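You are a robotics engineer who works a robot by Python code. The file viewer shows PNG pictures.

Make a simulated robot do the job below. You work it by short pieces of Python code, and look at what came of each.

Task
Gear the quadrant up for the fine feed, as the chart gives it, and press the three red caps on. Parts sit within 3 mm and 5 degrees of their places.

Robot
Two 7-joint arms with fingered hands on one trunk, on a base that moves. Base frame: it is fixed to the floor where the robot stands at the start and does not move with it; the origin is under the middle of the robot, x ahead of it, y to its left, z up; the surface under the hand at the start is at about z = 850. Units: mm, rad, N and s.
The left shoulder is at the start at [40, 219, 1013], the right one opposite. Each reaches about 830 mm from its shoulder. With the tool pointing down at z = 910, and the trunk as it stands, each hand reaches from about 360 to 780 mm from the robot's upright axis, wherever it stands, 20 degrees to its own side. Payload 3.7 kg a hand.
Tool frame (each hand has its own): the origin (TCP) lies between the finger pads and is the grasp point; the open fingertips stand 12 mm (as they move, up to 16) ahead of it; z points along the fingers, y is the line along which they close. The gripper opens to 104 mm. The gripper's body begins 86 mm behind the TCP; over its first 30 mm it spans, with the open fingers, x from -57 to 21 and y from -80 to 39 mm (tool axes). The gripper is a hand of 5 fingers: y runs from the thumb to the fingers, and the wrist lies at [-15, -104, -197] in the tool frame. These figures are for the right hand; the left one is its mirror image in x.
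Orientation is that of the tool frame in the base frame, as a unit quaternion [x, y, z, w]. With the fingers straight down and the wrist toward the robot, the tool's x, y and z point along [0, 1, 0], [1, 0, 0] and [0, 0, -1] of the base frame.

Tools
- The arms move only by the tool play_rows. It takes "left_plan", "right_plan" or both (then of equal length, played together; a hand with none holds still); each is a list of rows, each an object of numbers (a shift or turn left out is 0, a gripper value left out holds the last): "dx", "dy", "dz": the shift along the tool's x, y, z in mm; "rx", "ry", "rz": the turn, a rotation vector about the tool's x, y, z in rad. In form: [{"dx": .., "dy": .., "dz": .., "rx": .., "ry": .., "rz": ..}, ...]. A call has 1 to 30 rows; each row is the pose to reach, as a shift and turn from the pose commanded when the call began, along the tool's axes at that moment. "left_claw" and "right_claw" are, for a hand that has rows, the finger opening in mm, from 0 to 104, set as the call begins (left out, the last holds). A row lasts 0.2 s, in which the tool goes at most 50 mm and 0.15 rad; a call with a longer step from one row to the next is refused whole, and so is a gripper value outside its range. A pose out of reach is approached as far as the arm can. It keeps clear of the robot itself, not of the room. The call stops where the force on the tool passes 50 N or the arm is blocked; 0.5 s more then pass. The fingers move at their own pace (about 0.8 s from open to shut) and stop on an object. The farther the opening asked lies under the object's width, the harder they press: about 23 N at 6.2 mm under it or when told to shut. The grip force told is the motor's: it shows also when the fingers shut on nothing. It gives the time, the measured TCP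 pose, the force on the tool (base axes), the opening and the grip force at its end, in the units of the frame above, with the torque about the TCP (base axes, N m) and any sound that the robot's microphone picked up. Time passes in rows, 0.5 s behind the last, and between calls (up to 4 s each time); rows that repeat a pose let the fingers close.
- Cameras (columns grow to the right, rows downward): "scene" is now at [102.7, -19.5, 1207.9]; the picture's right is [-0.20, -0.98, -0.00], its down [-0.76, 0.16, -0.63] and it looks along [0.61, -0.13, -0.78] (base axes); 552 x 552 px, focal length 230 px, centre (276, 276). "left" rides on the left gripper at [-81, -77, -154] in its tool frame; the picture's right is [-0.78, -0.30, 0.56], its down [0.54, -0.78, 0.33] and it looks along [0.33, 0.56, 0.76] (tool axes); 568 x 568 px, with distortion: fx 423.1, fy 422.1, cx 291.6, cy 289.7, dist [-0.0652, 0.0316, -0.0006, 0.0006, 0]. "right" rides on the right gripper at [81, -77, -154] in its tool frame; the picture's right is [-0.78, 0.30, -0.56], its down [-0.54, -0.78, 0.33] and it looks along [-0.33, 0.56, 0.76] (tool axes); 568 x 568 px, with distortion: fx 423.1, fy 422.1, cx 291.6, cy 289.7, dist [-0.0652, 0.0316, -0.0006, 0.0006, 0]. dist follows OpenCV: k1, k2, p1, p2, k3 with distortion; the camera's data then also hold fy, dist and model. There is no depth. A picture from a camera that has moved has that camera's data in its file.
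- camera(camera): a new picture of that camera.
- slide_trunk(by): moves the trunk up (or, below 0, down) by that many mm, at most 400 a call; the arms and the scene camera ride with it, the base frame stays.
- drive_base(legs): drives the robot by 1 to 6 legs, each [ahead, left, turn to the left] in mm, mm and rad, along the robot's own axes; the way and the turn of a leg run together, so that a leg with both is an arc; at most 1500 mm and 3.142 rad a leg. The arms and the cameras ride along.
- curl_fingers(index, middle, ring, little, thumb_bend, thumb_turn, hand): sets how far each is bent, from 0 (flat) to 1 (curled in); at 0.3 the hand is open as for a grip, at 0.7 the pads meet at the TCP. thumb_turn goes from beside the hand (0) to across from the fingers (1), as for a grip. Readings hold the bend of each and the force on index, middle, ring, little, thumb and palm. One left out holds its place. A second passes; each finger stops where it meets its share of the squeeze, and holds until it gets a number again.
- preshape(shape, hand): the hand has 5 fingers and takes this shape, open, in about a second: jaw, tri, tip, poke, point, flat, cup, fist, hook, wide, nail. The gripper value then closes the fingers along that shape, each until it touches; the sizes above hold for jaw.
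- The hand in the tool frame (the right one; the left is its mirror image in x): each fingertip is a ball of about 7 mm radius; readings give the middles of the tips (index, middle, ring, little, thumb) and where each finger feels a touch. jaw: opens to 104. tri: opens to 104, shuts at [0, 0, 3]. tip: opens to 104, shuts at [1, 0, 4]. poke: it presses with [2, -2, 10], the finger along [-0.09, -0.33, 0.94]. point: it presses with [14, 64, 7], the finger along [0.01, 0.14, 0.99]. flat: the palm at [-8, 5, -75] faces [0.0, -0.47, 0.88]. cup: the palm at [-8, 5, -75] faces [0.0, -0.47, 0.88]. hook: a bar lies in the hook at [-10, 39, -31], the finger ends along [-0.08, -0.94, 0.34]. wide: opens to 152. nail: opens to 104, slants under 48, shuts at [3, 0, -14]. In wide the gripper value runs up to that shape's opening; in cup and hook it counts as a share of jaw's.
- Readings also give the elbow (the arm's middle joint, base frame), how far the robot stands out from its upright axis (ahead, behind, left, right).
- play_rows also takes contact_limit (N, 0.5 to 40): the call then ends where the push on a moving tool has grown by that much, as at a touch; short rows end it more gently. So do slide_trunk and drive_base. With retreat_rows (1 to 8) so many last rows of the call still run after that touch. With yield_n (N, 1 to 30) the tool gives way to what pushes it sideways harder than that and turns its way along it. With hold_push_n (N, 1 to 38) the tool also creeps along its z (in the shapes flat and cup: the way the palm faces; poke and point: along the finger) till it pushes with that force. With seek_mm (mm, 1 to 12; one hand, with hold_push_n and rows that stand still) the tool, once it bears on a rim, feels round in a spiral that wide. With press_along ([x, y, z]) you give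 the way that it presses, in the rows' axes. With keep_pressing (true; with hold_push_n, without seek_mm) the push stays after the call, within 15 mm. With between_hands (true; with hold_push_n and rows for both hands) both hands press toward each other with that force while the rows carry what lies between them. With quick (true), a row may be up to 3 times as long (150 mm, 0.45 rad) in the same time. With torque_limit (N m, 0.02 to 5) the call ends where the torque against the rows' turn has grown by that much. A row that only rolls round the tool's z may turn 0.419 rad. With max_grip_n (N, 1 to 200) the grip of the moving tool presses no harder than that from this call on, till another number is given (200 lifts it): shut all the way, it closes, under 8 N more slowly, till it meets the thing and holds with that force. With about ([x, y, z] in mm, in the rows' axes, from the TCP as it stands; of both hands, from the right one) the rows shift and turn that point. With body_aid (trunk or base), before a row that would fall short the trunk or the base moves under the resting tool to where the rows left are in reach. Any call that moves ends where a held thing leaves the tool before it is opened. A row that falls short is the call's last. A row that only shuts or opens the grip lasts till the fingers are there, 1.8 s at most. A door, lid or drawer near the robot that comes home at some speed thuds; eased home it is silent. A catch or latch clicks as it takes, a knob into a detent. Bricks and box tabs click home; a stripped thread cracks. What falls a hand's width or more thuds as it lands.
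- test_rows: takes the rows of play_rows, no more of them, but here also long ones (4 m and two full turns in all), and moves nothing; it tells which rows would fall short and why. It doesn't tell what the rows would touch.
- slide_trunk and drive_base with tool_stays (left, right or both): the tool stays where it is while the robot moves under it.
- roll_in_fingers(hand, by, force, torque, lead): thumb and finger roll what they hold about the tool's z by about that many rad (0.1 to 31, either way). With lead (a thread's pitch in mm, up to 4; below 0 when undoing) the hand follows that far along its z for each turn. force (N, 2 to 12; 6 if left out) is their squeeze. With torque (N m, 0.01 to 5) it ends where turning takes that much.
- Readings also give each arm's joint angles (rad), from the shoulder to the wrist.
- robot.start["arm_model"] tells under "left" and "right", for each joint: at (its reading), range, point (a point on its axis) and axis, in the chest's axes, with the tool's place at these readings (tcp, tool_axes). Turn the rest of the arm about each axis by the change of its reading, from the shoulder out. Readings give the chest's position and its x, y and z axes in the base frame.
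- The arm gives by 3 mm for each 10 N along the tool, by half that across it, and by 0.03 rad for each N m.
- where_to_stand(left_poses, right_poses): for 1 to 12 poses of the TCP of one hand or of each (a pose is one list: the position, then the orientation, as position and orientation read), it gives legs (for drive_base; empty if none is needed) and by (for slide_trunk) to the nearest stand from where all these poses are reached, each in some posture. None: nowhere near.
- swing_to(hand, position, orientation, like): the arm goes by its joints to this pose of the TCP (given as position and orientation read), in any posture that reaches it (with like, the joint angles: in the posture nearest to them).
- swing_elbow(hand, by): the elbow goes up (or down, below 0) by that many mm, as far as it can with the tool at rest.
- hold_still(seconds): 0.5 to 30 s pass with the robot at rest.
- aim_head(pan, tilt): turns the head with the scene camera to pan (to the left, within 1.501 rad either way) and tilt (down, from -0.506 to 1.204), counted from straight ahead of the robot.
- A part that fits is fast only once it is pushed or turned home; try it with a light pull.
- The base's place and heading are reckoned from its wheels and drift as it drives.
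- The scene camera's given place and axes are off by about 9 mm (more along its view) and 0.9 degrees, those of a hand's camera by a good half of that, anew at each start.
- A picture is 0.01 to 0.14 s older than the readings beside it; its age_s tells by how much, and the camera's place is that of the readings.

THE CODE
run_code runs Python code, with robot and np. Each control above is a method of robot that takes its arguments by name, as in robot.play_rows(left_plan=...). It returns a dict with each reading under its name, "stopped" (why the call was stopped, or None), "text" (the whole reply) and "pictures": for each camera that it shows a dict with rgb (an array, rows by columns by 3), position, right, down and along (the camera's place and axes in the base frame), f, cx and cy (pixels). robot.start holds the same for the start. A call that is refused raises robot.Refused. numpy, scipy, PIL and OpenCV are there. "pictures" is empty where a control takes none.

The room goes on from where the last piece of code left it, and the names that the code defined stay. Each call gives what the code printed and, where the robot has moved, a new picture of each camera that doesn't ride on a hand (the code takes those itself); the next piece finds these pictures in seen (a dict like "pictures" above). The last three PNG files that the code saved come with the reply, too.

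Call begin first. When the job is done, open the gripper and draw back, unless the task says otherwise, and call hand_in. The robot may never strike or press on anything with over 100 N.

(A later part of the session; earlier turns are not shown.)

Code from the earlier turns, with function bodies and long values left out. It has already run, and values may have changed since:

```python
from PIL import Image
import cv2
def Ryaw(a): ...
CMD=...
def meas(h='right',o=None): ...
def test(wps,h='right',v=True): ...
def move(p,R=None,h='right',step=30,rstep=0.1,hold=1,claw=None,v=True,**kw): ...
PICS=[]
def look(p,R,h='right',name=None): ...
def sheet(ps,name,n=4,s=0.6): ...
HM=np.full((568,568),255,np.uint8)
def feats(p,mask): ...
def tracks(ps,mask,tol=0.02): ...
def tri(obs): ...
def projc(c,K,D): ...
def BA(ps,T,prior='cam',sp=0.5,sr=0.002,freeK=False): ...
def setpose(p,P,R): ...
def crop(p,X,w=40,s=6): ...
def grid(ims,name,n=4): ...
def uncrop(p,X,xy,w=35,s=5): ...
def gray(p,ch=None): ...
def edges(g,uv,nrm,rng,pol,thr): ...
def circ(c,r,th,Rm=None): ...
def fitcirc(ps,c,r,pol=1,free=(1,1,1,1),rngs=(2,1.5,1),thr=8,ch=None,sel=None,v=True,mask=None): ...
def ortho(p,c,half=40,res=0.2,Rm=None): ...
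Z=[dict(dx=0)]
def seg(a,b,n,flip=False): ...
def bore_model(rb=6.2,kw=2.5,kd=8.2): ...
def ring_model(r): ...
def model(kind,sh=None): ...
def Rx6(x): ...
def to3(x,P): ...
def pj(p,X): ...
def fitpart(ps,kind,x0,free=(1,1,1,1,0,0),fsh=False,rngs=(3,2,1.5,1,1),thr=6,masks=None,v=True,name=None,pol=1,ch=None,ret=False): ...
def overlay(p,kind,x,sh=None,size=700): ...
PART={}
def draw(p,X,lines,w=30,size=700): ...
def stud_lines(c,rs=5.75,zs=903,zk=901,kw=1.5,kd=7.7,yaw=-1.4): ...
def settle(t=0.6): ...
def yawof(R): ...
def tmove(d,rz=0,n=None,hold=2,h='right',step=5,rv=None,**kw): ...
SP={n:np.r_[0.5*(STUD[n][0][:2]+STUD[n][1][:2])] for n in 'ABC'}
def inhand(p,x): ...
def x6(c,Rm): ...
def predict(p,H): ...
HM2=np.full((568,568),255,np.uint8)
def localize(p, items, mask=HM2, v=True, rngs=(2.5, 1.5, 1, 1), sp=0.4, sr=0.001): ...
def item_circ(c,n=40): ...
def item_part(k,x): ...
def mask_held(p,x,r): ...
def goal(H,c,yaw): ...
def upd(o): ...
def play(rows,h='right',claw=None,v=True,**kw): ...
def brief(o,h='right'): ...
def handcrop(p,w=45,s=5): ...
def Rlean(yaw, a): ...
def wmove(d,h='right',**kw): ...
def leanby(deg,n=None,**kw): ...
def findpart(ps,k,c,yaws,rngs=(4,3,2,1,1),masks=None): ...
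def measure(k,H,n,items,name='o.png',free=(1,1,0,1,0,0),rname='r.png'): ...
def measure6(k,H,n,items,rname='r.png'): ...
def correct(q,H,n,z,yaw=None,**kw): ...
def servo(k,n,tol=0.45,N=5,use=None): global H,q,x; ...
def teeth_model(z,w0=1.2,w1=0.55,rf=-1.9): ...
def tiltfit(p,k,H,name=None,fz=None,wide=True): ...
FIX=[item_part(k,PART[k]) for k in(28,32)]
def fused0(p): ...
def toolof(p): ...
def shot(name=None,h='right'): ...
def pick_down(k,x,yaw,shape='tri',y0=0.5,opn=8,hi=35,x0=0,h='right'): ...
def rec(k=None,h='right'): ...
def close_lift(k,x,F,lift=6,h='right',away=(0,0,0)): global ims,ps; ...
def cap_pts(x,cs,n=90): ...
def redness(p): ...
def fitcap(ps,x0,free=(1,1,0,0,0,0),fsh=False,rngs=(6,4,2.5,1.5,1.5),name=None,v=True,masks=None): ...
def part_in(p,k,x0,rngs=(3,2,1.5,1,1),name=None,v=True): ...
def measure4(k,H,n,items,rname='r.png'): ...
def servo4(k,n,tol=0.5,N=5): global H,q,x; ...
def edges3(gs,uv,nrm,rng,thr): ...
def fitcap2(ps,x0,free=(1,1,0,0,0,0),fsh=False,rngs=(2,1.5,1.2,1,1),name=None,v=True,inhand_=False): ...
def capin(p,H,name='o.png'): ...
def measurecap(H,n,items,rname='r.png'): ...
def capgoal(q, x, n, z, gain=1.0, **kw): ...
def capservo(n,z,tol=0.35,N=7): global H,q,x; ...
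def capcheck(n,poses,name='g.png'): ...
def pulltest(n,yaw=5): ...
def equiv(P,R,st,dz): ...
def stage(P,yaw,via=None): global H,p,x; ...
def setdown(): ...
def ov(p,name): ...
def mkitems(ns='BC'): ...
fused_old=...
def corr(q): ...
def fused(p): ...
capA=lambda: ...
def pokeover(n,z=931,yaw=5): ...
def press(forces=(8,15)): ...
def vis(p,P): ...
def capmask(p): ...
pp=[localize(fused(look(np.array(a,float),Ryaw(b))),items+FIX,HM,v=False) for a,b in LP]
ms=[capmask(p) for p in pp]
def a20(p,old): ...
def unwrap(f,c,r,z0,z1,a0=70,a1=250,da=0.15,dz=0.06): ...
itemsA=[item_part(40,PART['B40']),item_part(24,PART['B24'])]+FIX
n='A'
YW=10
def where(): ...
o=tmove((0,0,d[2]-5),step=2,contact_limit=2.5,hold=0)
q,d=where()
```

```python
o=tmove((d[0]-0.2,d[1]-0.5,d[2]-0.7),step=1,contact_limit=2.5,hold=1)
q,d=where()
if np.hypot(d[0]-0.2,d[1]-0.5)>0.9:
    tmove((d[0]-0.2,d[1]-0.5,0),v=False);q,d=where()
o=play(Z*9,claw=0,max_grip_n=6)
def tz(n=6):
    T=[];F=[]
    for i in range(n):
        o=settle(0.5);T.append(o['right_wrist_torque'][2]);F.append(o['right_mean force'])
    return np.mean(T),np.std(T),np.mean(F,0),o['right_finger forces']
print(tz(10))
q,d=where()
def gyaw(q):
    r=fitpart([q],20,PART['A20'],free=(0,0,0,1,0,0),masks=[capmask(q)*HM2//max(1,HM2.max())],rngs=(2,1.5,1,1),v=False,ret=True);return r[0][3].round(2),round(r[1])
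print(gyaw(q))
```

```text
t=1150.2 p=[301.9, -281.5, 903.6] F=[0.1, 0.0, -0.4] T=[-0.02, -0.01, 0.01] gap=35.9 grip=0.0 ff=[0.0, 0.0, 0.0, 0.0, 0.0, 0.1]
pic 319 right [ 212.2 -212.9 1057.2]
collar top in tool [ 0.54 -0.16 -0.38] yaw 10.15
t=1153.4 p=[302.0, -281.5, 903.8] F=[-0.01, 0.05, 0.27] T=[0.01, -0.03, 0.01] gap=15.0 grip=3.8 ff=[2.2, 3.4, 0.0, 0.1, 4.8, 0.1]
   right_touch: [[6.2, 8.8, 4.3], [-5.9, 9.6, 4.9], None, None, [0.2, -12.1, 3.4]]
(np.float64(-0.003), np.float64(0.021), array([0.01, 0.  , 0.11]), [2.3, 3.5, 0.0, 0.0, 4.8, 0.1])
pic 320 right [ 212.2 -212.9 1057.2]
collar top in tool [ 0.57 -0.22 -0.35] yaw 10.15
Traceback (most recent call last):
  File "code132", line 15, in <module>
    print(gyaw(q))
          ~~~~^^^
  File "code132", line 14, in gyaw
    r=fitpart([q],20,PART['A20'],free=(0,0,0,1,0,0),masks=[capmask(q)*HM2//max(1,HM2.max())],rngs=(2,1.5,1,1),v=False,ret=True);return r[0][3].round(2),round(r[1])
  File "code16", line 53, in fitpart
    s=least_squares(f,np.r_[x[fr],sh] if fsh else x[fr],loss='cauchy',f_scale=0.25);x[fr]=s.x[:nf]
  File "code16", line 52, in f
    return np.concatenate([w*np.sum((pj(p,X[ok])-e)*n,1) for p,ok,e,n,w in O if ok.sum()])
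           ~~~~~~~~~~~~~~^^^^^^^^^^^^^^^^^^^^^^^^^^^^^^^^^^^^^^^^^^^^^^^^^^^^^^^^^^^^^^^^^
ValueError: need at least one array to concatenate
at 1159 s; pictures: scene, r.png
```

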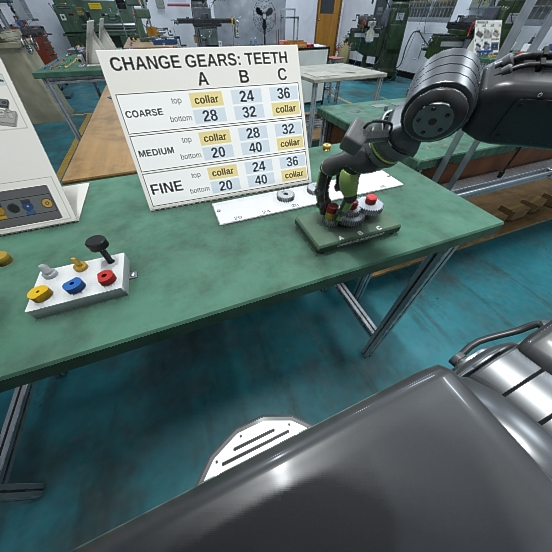

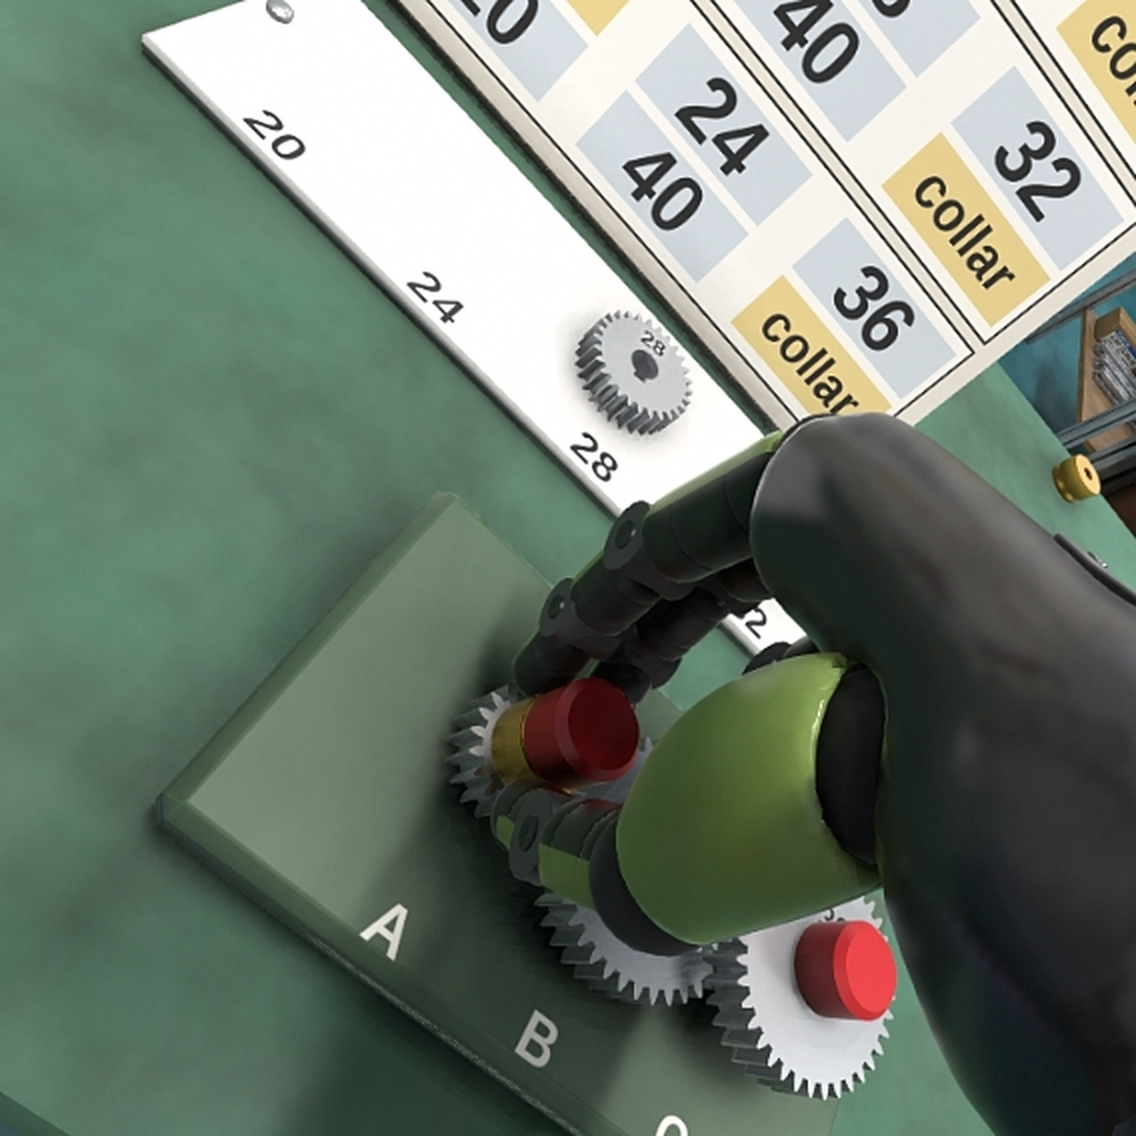

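```python
def gyaw(q):
    m=np.where(HM2>0,capmask(q),0).astype(np.uint8)
    try:
        r=fitpart([q],20,PART['A20'],free=(0,0,0,1,0,0),masks=[m],rngs=(2,1.5,1,1),thr=4,v=False,ret=True);return float(r[0][3].round(2)),round(r[1])
    except Exception as e: return None
print(gyaw(q))
SW=[]
def turn(a,n=8):
    o=play([dict(rz=float(-np.radians(a)))]*2,v=False,about=[0.5,-0.2,0])
    T,s,F,ff=tz(n)
    import io,contextlib
    with contextlib.redirect_stdout(io.StringIO()): q,d=where()
    R=toolof(q)[1];y=np.degrees(np.arctan2(R[1,1],R[0,1]))
    SW.append((y,T,q));print(f'yaw {y:.2f} Tz {T:.3f} F {F.round(1)} ff {ff} d {d.round(1)} gear {gyaw(q)}');return y,T
for i in range(5):
    y,T=turn(1.2)
    if T<-0.04: break
```

```text
(1.78, 19)
yaw 11.84 Tz -0.005 F [-0.1  0.1 -0.1] ff [2.4, 3.2, 0.1, 0.0, 4.7, 0.0] d [0.6 0.2 0. ] gear (2.77, 21)
yaw 12.80 Tz -0.005 F [ 1.2 -0.4  0.1] ff [3.2, 4.4, 0.0, 0.1, 5.8, 0.0] d [ 0.5  0.2 -0.1] gear (1.62, 26)
yaw 13.77 Tz -0.005 F [ 0.2 -0.2 -0. ] ff [1.8, 3.7, 0.2, 0.0, 4.7, 0.1] d [ 0.6 -0.   0. ] gear (1.6, 26)
yaw 15.12 Tz -0.001 F [ 0.1 -0.1  0. ] ff [2.8, 3.7, 0.0, 0.0, 5.4, 0.0] d [0.7 0.2 0.2] gear (1.66, 28)
yaw 16.45 Tz -0.004 F [-0.1  0.3  0. ] ff [2.9, 3.6, 0.0, 0.0, 5.4, 0.0] d [0.8 0.4 0.3] gear (2.93, 26)
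at 1185 s; pictures: scene, r.png
```

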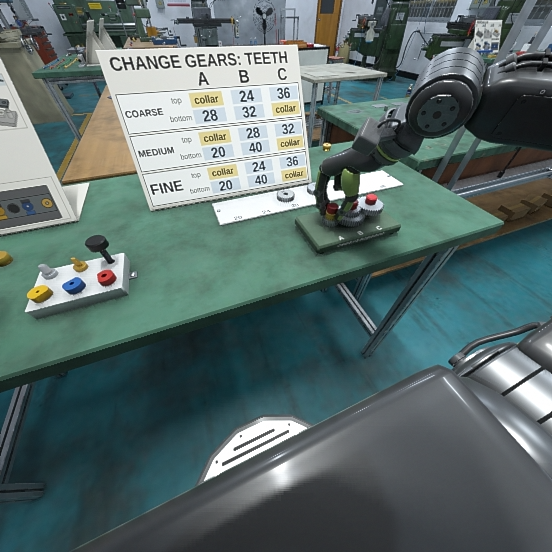

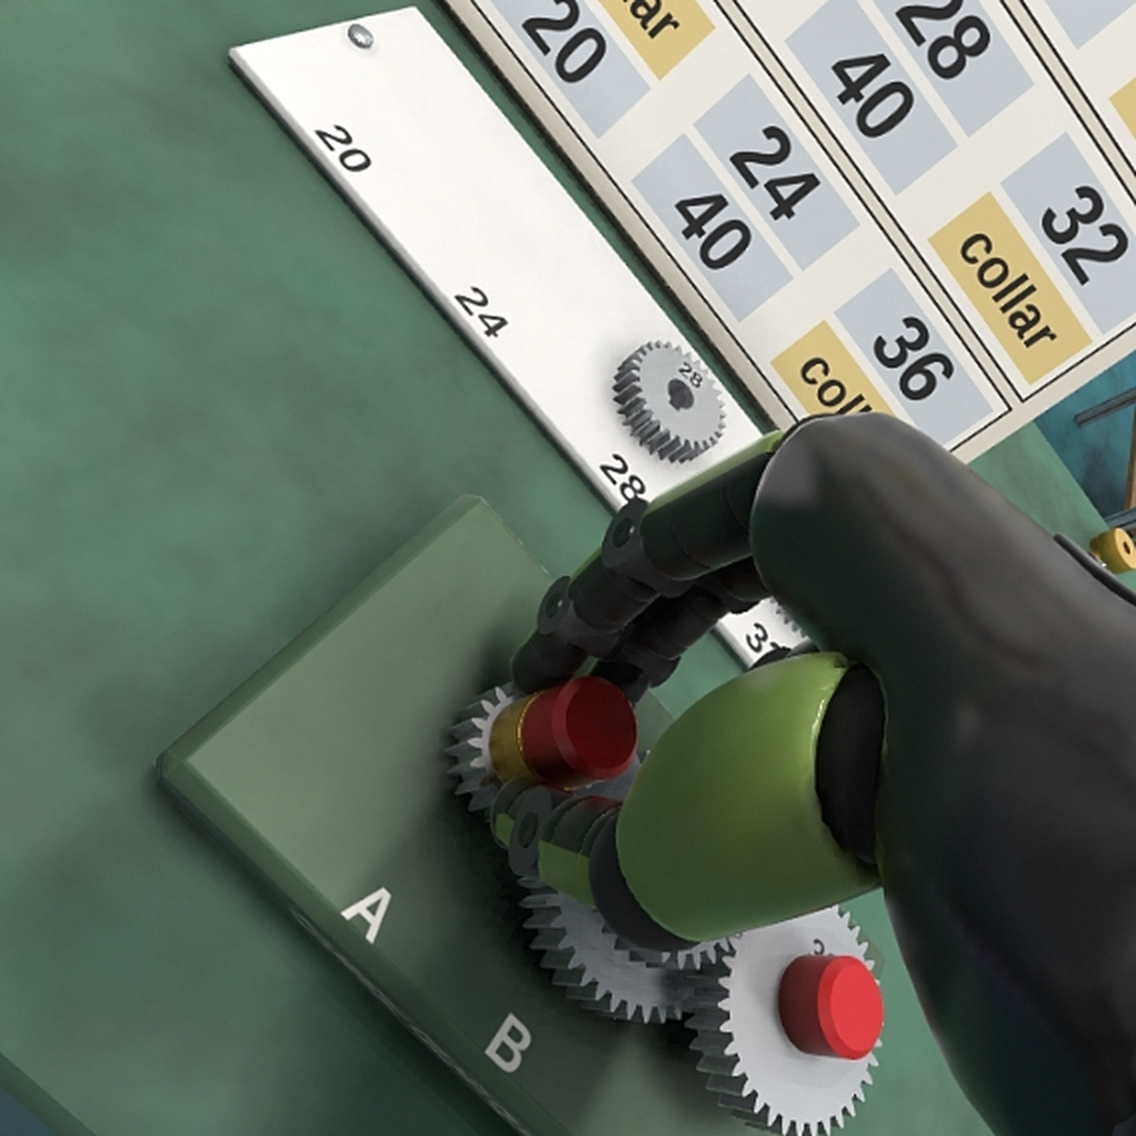

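```python
def sweep(a,lim=0.035,st=1.0):
    n=int(round(abs(a)/st))
    o=play([dict(rz=float(-np.radians(a)*(i+1)/n)) for i in range(n)],about=[0.6,0.2,0],torque_limit=lim)
    q,d=where();R=toolof(q)[1];y=np.degrees(np.arctan2(R[1,1],R[0,1]));T=tz(6);print('yaw',y.round(2),T,'gear',gyaw(q));return o,y
o,y1=sweep(-18)
```

```text
t=1189.4 p=[302.3, -280.2, 905.2] F=[0.0, -1.7, 0.3] T=[-0.04, -0.06, 0.02] gap=12.7 grip=6.1 ff=[3.3, 6.7, 0.0, 0.1, 6.0, 0.0]
   right_touch: [[6.4, 9.3, 3.7], [-6.0, 9.8, 5.8], None, None, [0.6, -10.7, 3.8]]
pic 326 right [ 227.1 -195.8 1058.6]
collar top in tool [0.39 0.62 0.42] yaw -1.49
yaw -1.49 (np.float64(0.01), np.float64(0.02), array([ 1.35, -2.31,  0.56]), [3.5, 4.6, 0.0, 0.0, 6.1, 0.1]) gear (1.91, 16)
at 1193 s; pictures: scene, r.png
```

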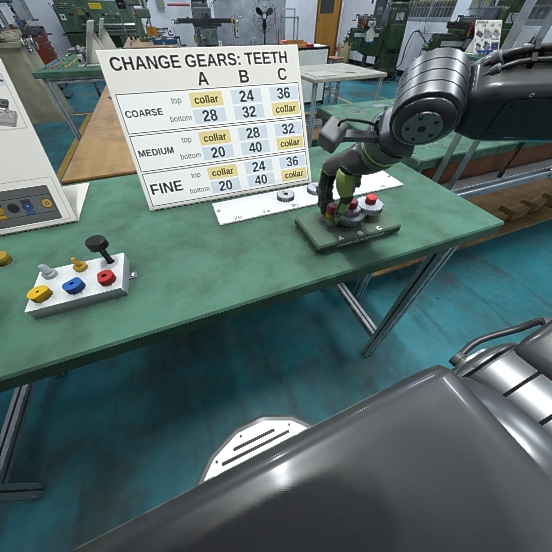

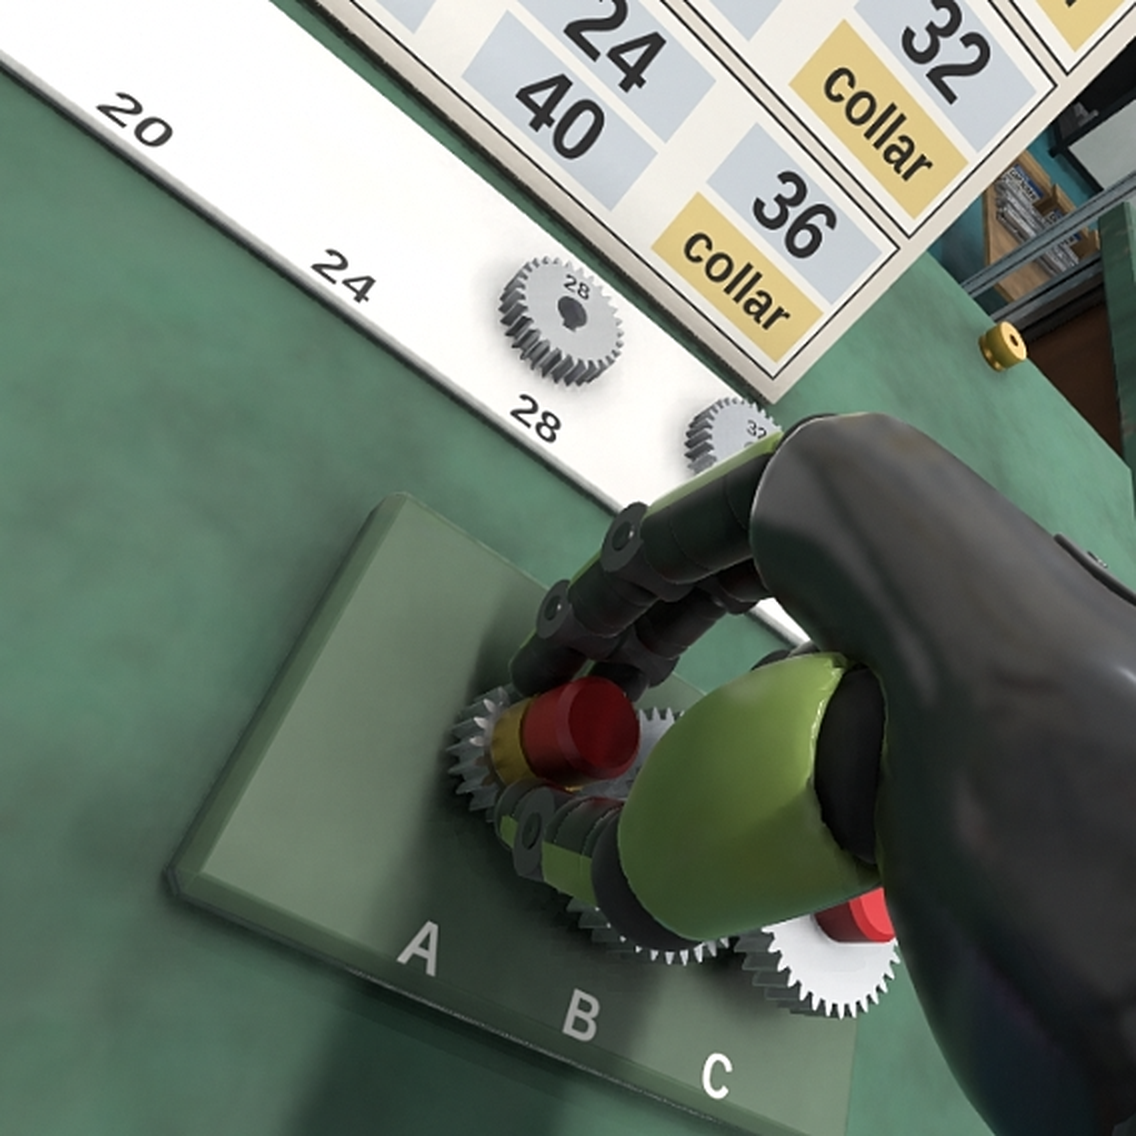

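```python
ref=PICS[320]
def trk(p,box):
    x0,y0,x1,y1=box;g=lambda p:cv2.resize(cv2.GaussianBlur(p['rgb'].astype(np.float32),(0,0),0.5),None,fx=6,fy=6,interpolation=cv2.INTER_CUBIC)
    a=g(ref)[y0*6:y1*6,x0*6:x1*6];b=g(p)[(y0-7)*6:(y1+7)*6,(x0-7)*6:(x1+7)*6]
    r=cv2.matchTemplate(b,a,cv2.TM_CCOEFF_NORMED);_,mx,_,l=cv2.minMaxLoc(r);return (np.array(l)/6-7).round(2)
TB=(250,400,290,440);IB=(268,292,292,322)
for i in range(320,327): print(i,trk(PICS[i],TB),trk(PICS[i],IB))
import io,contextlib
def turn(a,n=2):
    o=play([dict(rz=float(-np.radians(a)))]*2,v=False,about=[0.5,0.3,0])
    with contextlib.redirect_stdout(io.StringIO()): q,d=where()
    T,s,F,ff=tz(n)
    R=toolof(q)[1];y=np.degrees(np.arctan2(R[1,1],R[0,1]));Ft=R.T@F
    SW.append((y,T,q));print(f'yaw {y:.2f} Tz {T:.3f} Ftool {Ft.round(1)} ff {ff} d {d.round(1)} thumb {trk(q,TB)} index {trk(q,IB)}');return y,Ft
for i in range(10): y,F=turn(1.5)
```

```text
320 [0. 0.] [0. 0.]
321 [0. 0.] [0. 0.]
322 [-0.17 -2.  ] [-1.  -0.5]
323 [ 0.83 -0.33] [-1.17 -0.83]
324 [ 0.17 -1.33] [-1.17 -1.  ]
325 [-0.17 -1.5 ] [-1.17 -1.  ]
326 [ 1.67 -1.  ] [-1.5   0.67]
yaw -0.11 Tz 0.000 Ftool [-0.5 -0.2  0. ] ff [2.8, 3.7, 0.1, 0.0, 4.5, 0.0] d [0.8 0.5 0.6] thumb [-0.17 -0.33] index [-0.83  0.  ]
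yaw 1.35 Tz 0.010 Ftool [-0.6  1.7  0. ] ff [3.4, 4.1, 0.0, 0.1, 4.1, 0.1] d [0.7 0.7 0.9] thumb [ 0.17 -0.5 ] index [-0.83 -0.17]
yaw 2.95 Tz -0.005 Ftool [-0.1  0.4  0.2] ff [3.1, 3.4, 0.0, 0.0, 4.5, 0.1] d [1.  0.6 0.8] thumb [ 0.17 -0.5 ] index [-1.  0.]
yaw 4.35 Tz -0.010 Ftool [-0.9  1.6 -0.3] ff [3.4, 4.2, 0.0, 0.0, 4.1, 0.0] d [0.8 0.5 0.4] thumb [ 0.33 -0.67] index [-0.83 -0.17]
yaw 5.83 Tz 0.025 Ftool [0.  0.4 0.3] ff [3.2, 3.5, 0.0, 0.0, 4.5, 0.1] d [0.8 0.4 0.7] thumb [ 0.17 -0.5 ] index [-1.  0.]
yaw 7.35 Tz 0.000 Ftool [-0.4  0.3  0. ] ff [2.2, 2.7, 0.0, 0.1, 4.3, 0.0] d [1.1 0.4 0.6] thumb [-1.33 -2.  ] index [-1.5 -1. ]
yaw 8.90 Tz -0.015 Ftool [-0.8 -0.3 -0.2] ff [1.9, 2.8, 0.0, 0.1, 4.6, 0.0] d [0.4 0.  1.3] thumb [ 0.83 -2.67] index [-1.67 -0.33]
yaw 10.29 Tz -0.020 Ftool [-1.9  0.5 -0. ] ff [3.3, 4.7, 0.0, 0.0, 5.7, 0.0] d [0.4 0.5 0.1] thumb [ 0.33 -2.  ] index [-1.83 -0.33]
yaw 11.82 Tz -0.015 Ftool [-2.6  1.6 -0.1] ff [3.8, 5.1, 0.0, 0.0, 5.5, 0.1] d [ 0.7  0.7 -0. ] thumb [-0.17 -2.5 ] index [-1.5  -1.67]
yaw 13.32 Tz -0.020 Ftool [-2.4 -0.2  0. ] ff [2.9, 4.3, 0.0, 0.1, 6.2, 0.0] d [0.7 0.5 0.3] thumb [-0.5  -2.17] index [-1.5 -1.5]
at 1214 s; pictures: scene, r.png
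```

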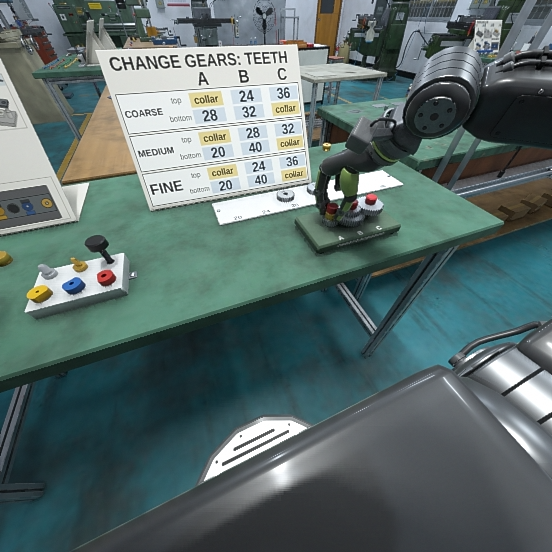

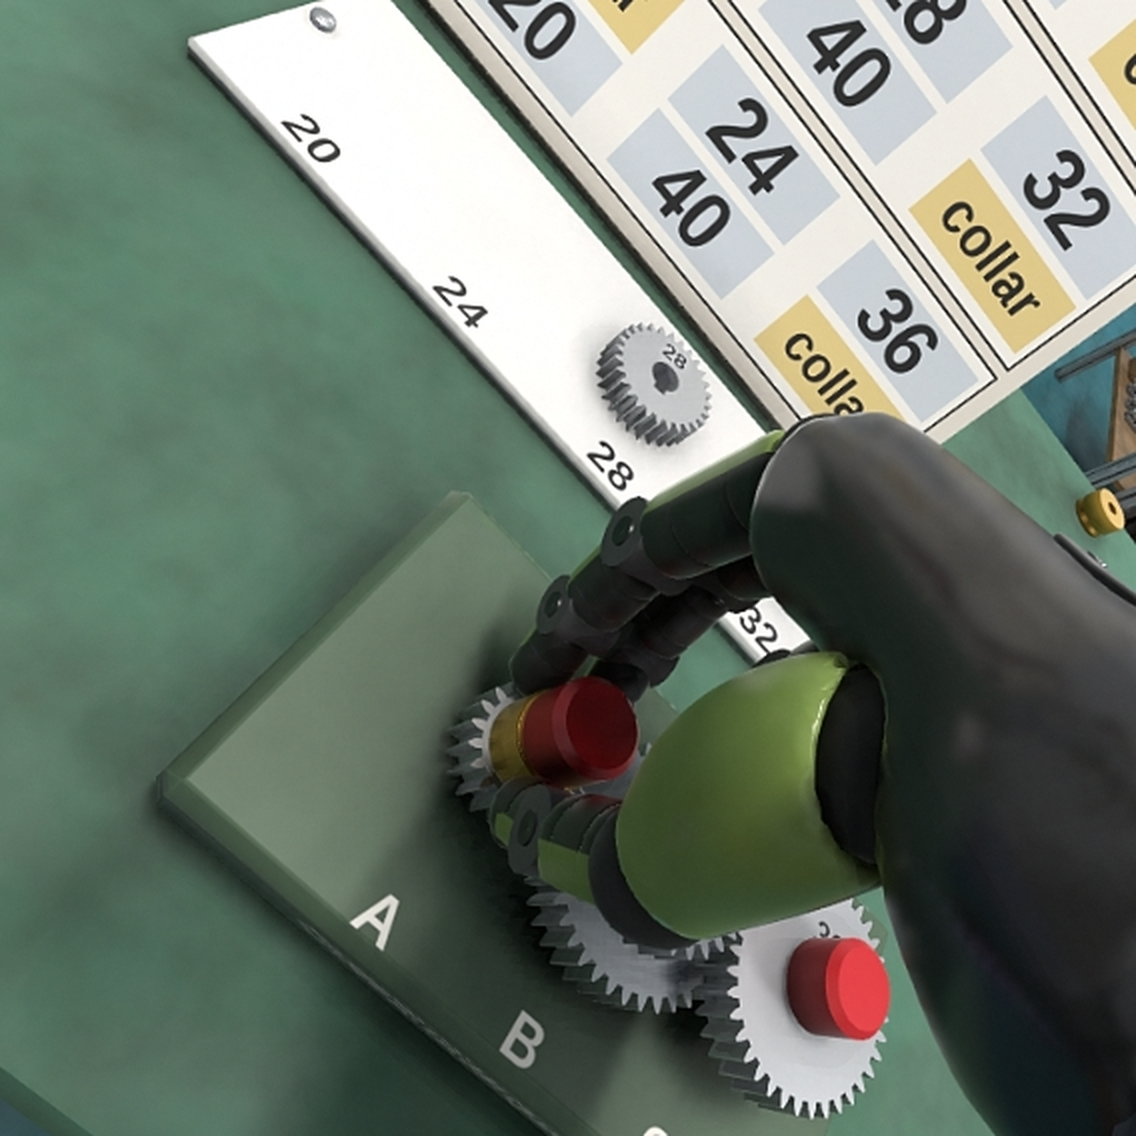

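```python
def tzs(n):
    T=[];F=[]
    for i in range(n):
        o=settle(0.5);T.append(o['right_wrist_torque'][2]);F.append(o['right_mean force'])
    T=np.array(T);print('   Tz %.4f +- %.4f'%(T.mean(),0.02/np.sqrt(n)),'halves',T[:n//2].mean().round(3),T[n//2:].mean().round(3),'F',np.mean(F,0).round(1))
tzs(20)
turn(3);tzs(20)
turn(3);tzs(20)
```

```text
Tz -0.0000 +- 0.0045 halves 0.002 -0.002 F [ 0.2 -1.9 -0. ]
yaw 16.34 Tz -0.005 Ftool [-1.2  0.4 -0.2] ff [2.4, 3.4, 0.0, 0.1, 4.7, 0.0] d [ 0.5  0.2 -0. ] thumb [ 0.67 -1.83] index [-0.17 -0.83]
   Tz -0.0060 +- 0.0045 halves -0.001 -0.011 F [ 0.3 -0.7  0. ]
yaw 19.28 Tz -0.020 Ftool [-1.2  0.8 -0.1] ff [2.7, 3.5, 0.1, 0.0, 4.1, 0.1] d [0.4 0.5 0.2] thumb [ 0.67 -0.33] index [-1.  -1.5]
   Tz -0.0060 +- 0.0045 halves -0.014 0.002 F [ 1.5 -0.9  0.1]
at 1250 s; pictures: scene, r.png
```

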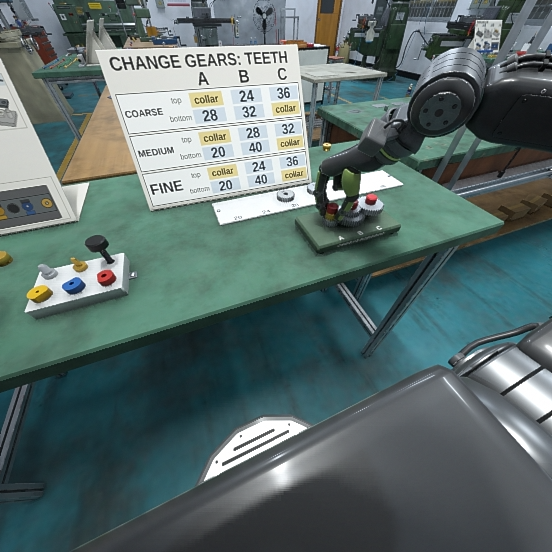

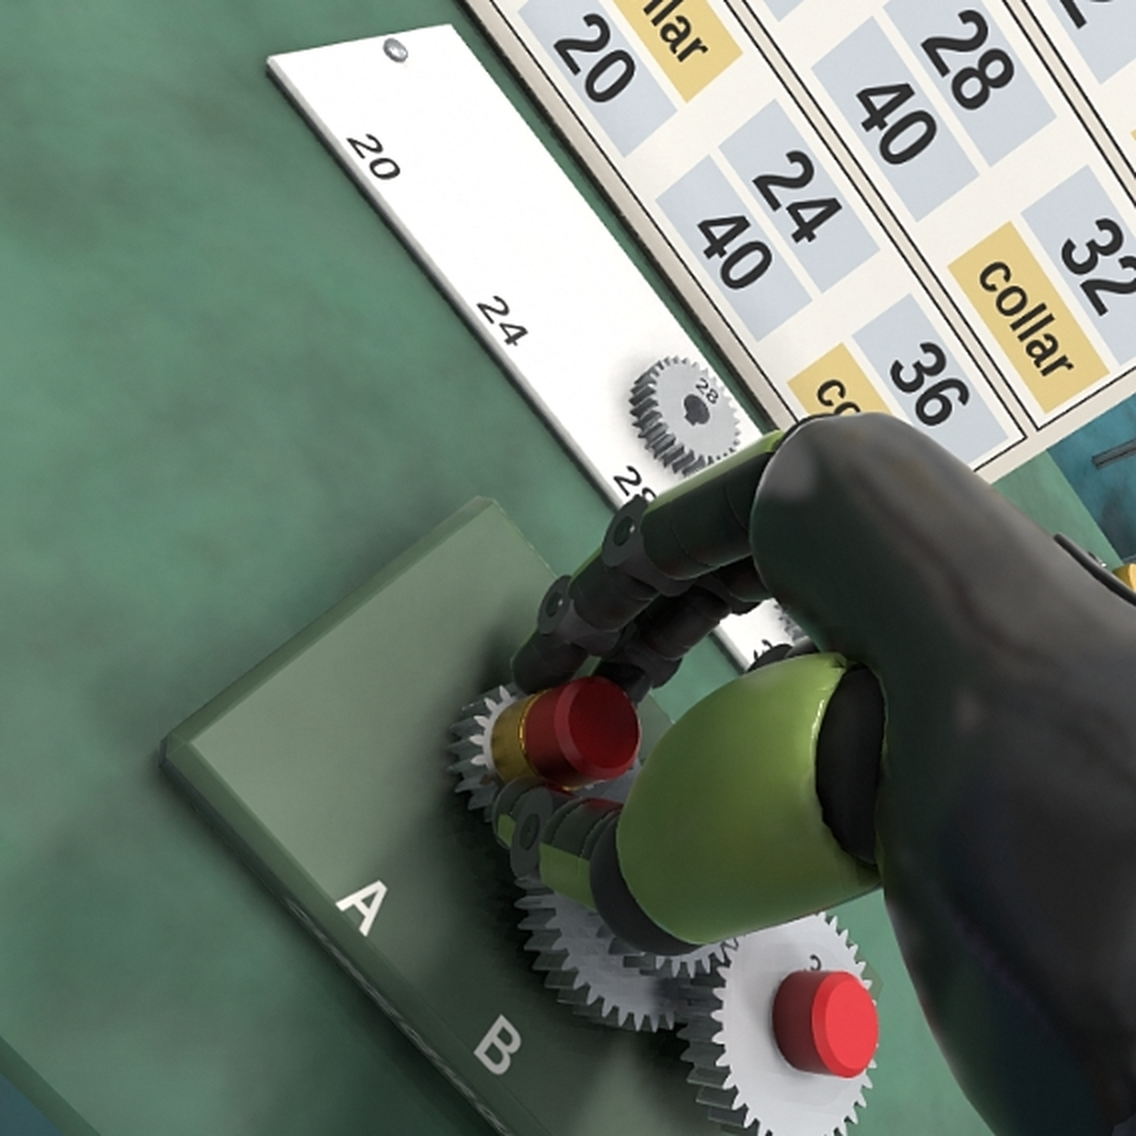

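```python
CMD['right']=meas();test([(meas()[0],Ryaw(36))])
def sweep(a,lim=0.035,st=1.0):
    n=int(round(abs(a)/st))
    o=play([dict(rz=float(-np.radians(a)*(i+1)/n)) for i in range(n)],about=[0.5,0.3,0],torque_limit=lim)
    q,d=where();R=toolof(q)[1];y=np.degrees(np.arctan2(R[1,1],R[0,1]));tzs(12);print('gear',gyaw(q),'thumb',trk(q,TB),'index',trk(q,IB));return o,y
o,y=sweep(6)
if not o['stopped']: o,y=sweep(6)
```

```text
every row is in reach
right fingertips at the last pose, as now bent (base frame): [[308.0, -265.0, 900.0], [319.0, -279.0, 900.0], [313.0, -303.0, 968.0], [318.0, -313.0, 974.0], [288.0, -290.0, 902.0]]
t=1251.2 p=[302.5, -280.7, 905.5] F=[0.2, -0.8, -0.2] T=[0.06, -0.01, -0.02] gap=14.0 grip=3.8 ff=[3.3, 2.7, 0.1, 0.0, 4.6, 0.0]
   right_touch: [[7.5, 8.8, 3.7], [-6.0, 9.2, 4.1], None, None, [1.9, -12.5, 2.4]]
pic 339 right [ 198.1 -238.7 1058.4]
collar top in tool [1.05 0.12 0.33] yaw 25.49
   Tz -0.0075 +- 0.0058 halves -0.005 -0.01 F [-0.2  0.9  0. ]
gear (4.83, 21) thumb [-1.17 -1.33] index [-0.67 -0.17]
t=1259.5 p=[302.1, -280.3, 905.7] F=[1.3, 1.5, -0.2] T=[0.03, -0.04, -0.03] gap=13.1 grip=4.5 ff=[3.0, 3.6, 0.0, 0.0, 4.2, 0.1]
   right_touch: [[5.8, 8.7, 3.7], [-5.7, 9.5, 4.3], None, None, [-0.2, -11.0, 3.0]]
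pic 340 right [ 194.2 -249.6 1058.9]
no features
collar top in tool [-0.14  0.72  0.51] yaw 31.48
   Tz -0.0050 +- 0.0058 halves -0.012 0.002 F [ 1.6 -0.6 -0.1]
gear (5.24, 9) thumb [ 1.   -1.33] index [-0.67  0.  ]
at 1266 s; pictures: scene, r.png
```

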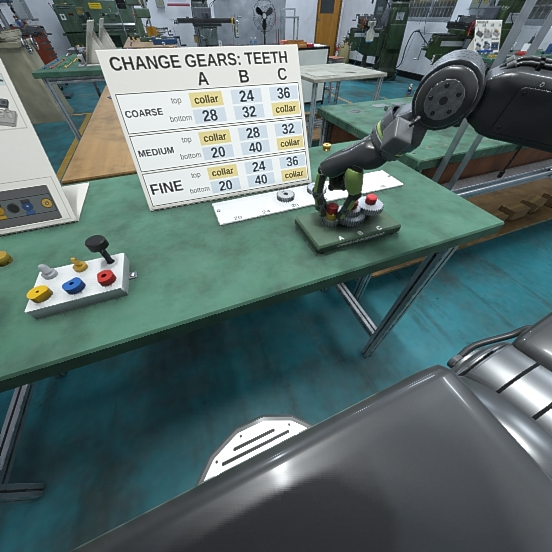

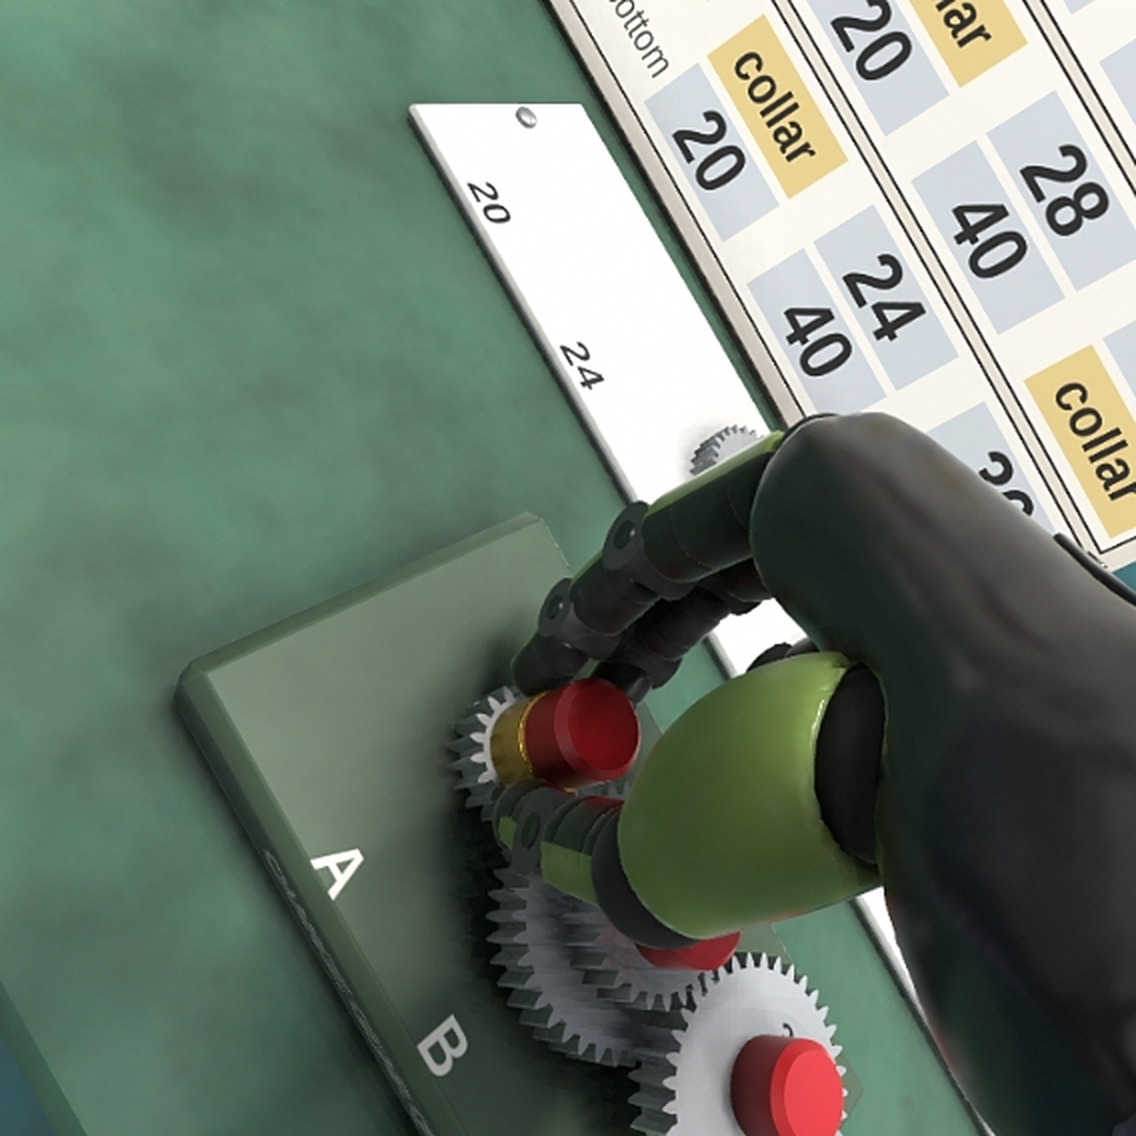

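```python
def polar(f,c,z,a0=70,a1=190,r0=10,r1=18,da=0.1,dr=0.08):
    A,Rr=np.meshgrid(np.radians(np.arange(a0,a1,da)),np.arange(r1,r0,-dr))
    P=np.c_[c[0]+Rr.ravel()*np.cos(A.ravel()),c[1]+Rr.ravel()*np.sin(A.ravel()),np.full(A.size,z)]
    uv=pj(f,P).reshape(A.shape+(2,)).astype(np.float32)
    return cv2.remap(f['rgb'],uv[...,0],uv[...,1],cv2.INTER_CUBIC)
def capctr(f):
    x=fitcap2([f],np.r_[SP['A'],920.3,0,0,0],v=False,rngs=(2.5,2,1.5,1,1));return x[:2]
o=[]
for i in (318,320,325,326,331,336,337,338,339,340):
    f=fused(PICS[i]);c=capctr(f)
    im=polar(f,c+[-0.2,0.1],892.5).copy();im=np.clip(255*(im/200.)**0.8,0,255).astype(np.uint8)
    for a in np.arange(0,360,18)+1.8:
        u=int((a-70)/0.1)
        if 0<=u<im.shape[1]: cv2.line(im,(u,0),(u,25),(255,0,255),1)
    R=toolof(f)[1];cv2.putText(im,'%d %.1f'%(i,np.degrees(np.arctan2(R[1,1],R[0,1]))),(5,90),0,0.7,(255,0,255),2);o.append(im)
Image.fromarray(np.vstack(o)).save('a.png')
```

```text
at 1266 s; pictures: a.png
```

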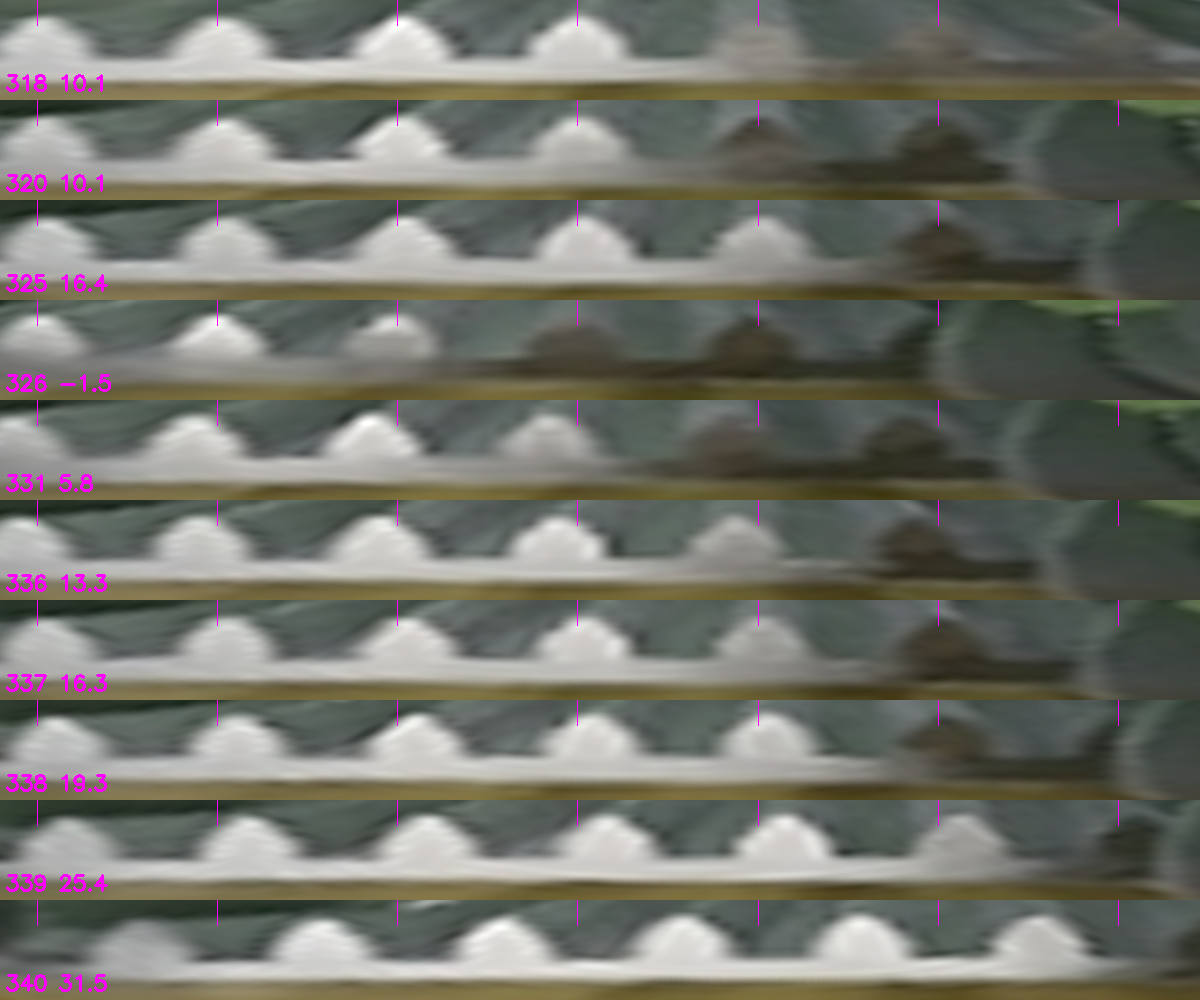

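```python
def phase(f,c,z,N,a0,a1,r0,r1):
    im=polar(f,c,z,a0,a1,r0,r1,0.1,0.1).astype(float).mean(2).mean(0);A=np.arange(a0,a1,0.1)[:len(im)]
    from scipy.ndimage import uniform_filter1d
    s=im/np.maximum(uniform_filter1d(im,int(3600/N)),5)-1;w=np.hanning(len(s));z_=np.sum(w*s*np.exp(1j*np.radians(A)*N))/w.sum()
    return round(float(np.degrees(np.angle(z_))/N),2),round(float(abs(z_)),2)
o=[]
for i in (315,318,320,325,326,331,336,337,338,339,340):
    f=fused(PICS[i]);c=capctr(f);off=c-SP['A']
    print(i,'A20',phase(f,c+[-0.2,0.1],892.5,20,75,150,14,15.8),'B40',phase(f,SP['B']+off+[0.2,0],892.6,40,165,215,29,30.8),'C36',phase(f,SP['C']+off+[0.1,-0.2],905.1,36,130,200,26,27.8))
    if i in (315,318,326,336,339,340):
        im=ortho(f,np.r_[SP['B']+off+[0,10],892.6],half=60,res=0.22).copy();cv2.putText(im,str(i),(5,25),0,0.8,(255,0,255),2);o.append(np.clip(255*(im/255.)**0.7,0,255).astype(np.uint8))
grid(o,'g.png',3)
```

```text
315 A20 (1.9, 0.41) B40 (2.87, 0.25) C36 (4.98, 0.34)
318 A20 (1.92, 0.29) B40 (2.91, 0.34) C36 (-4.77, 0.38)
320 A20 (1.93, 0.27) B40 (2.27, 0.34) C36 (3.94, 0.38)
325 A20 (2.35, 0.29) B40 (2.44, 0.34) C36 (4.37, 0.38)
326 A20 (0.89, 0.12) B40 (2.79, 0.34) C36 (-4.78, 0.39)
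331 A20 (-1.14, 0.25) B40 (2.87, 0.38) C36 (-4.47, 0.39)
336 A20 (-0.22, 0.29) B40 (2.83, 0.34) C36 (-4.91, 0.38)
337 A20 (2.5, 0.29) B40 (2.47, 0.33) C36 (4.31, 0.38)
338 A20 (3.36, 0.29) B40 (2.66, 0.31) C36 (-4.79, 0.37)
339 A20 (4.63, 0.31) B40 (1.97, 0.27) C36 (-4.7, 0.27)
340 A20 (-5.78, 0.31) B40 (-1.43, 0.25) C36 (-4.87, 0.17)
at 1266 s; pictures: g.png
```

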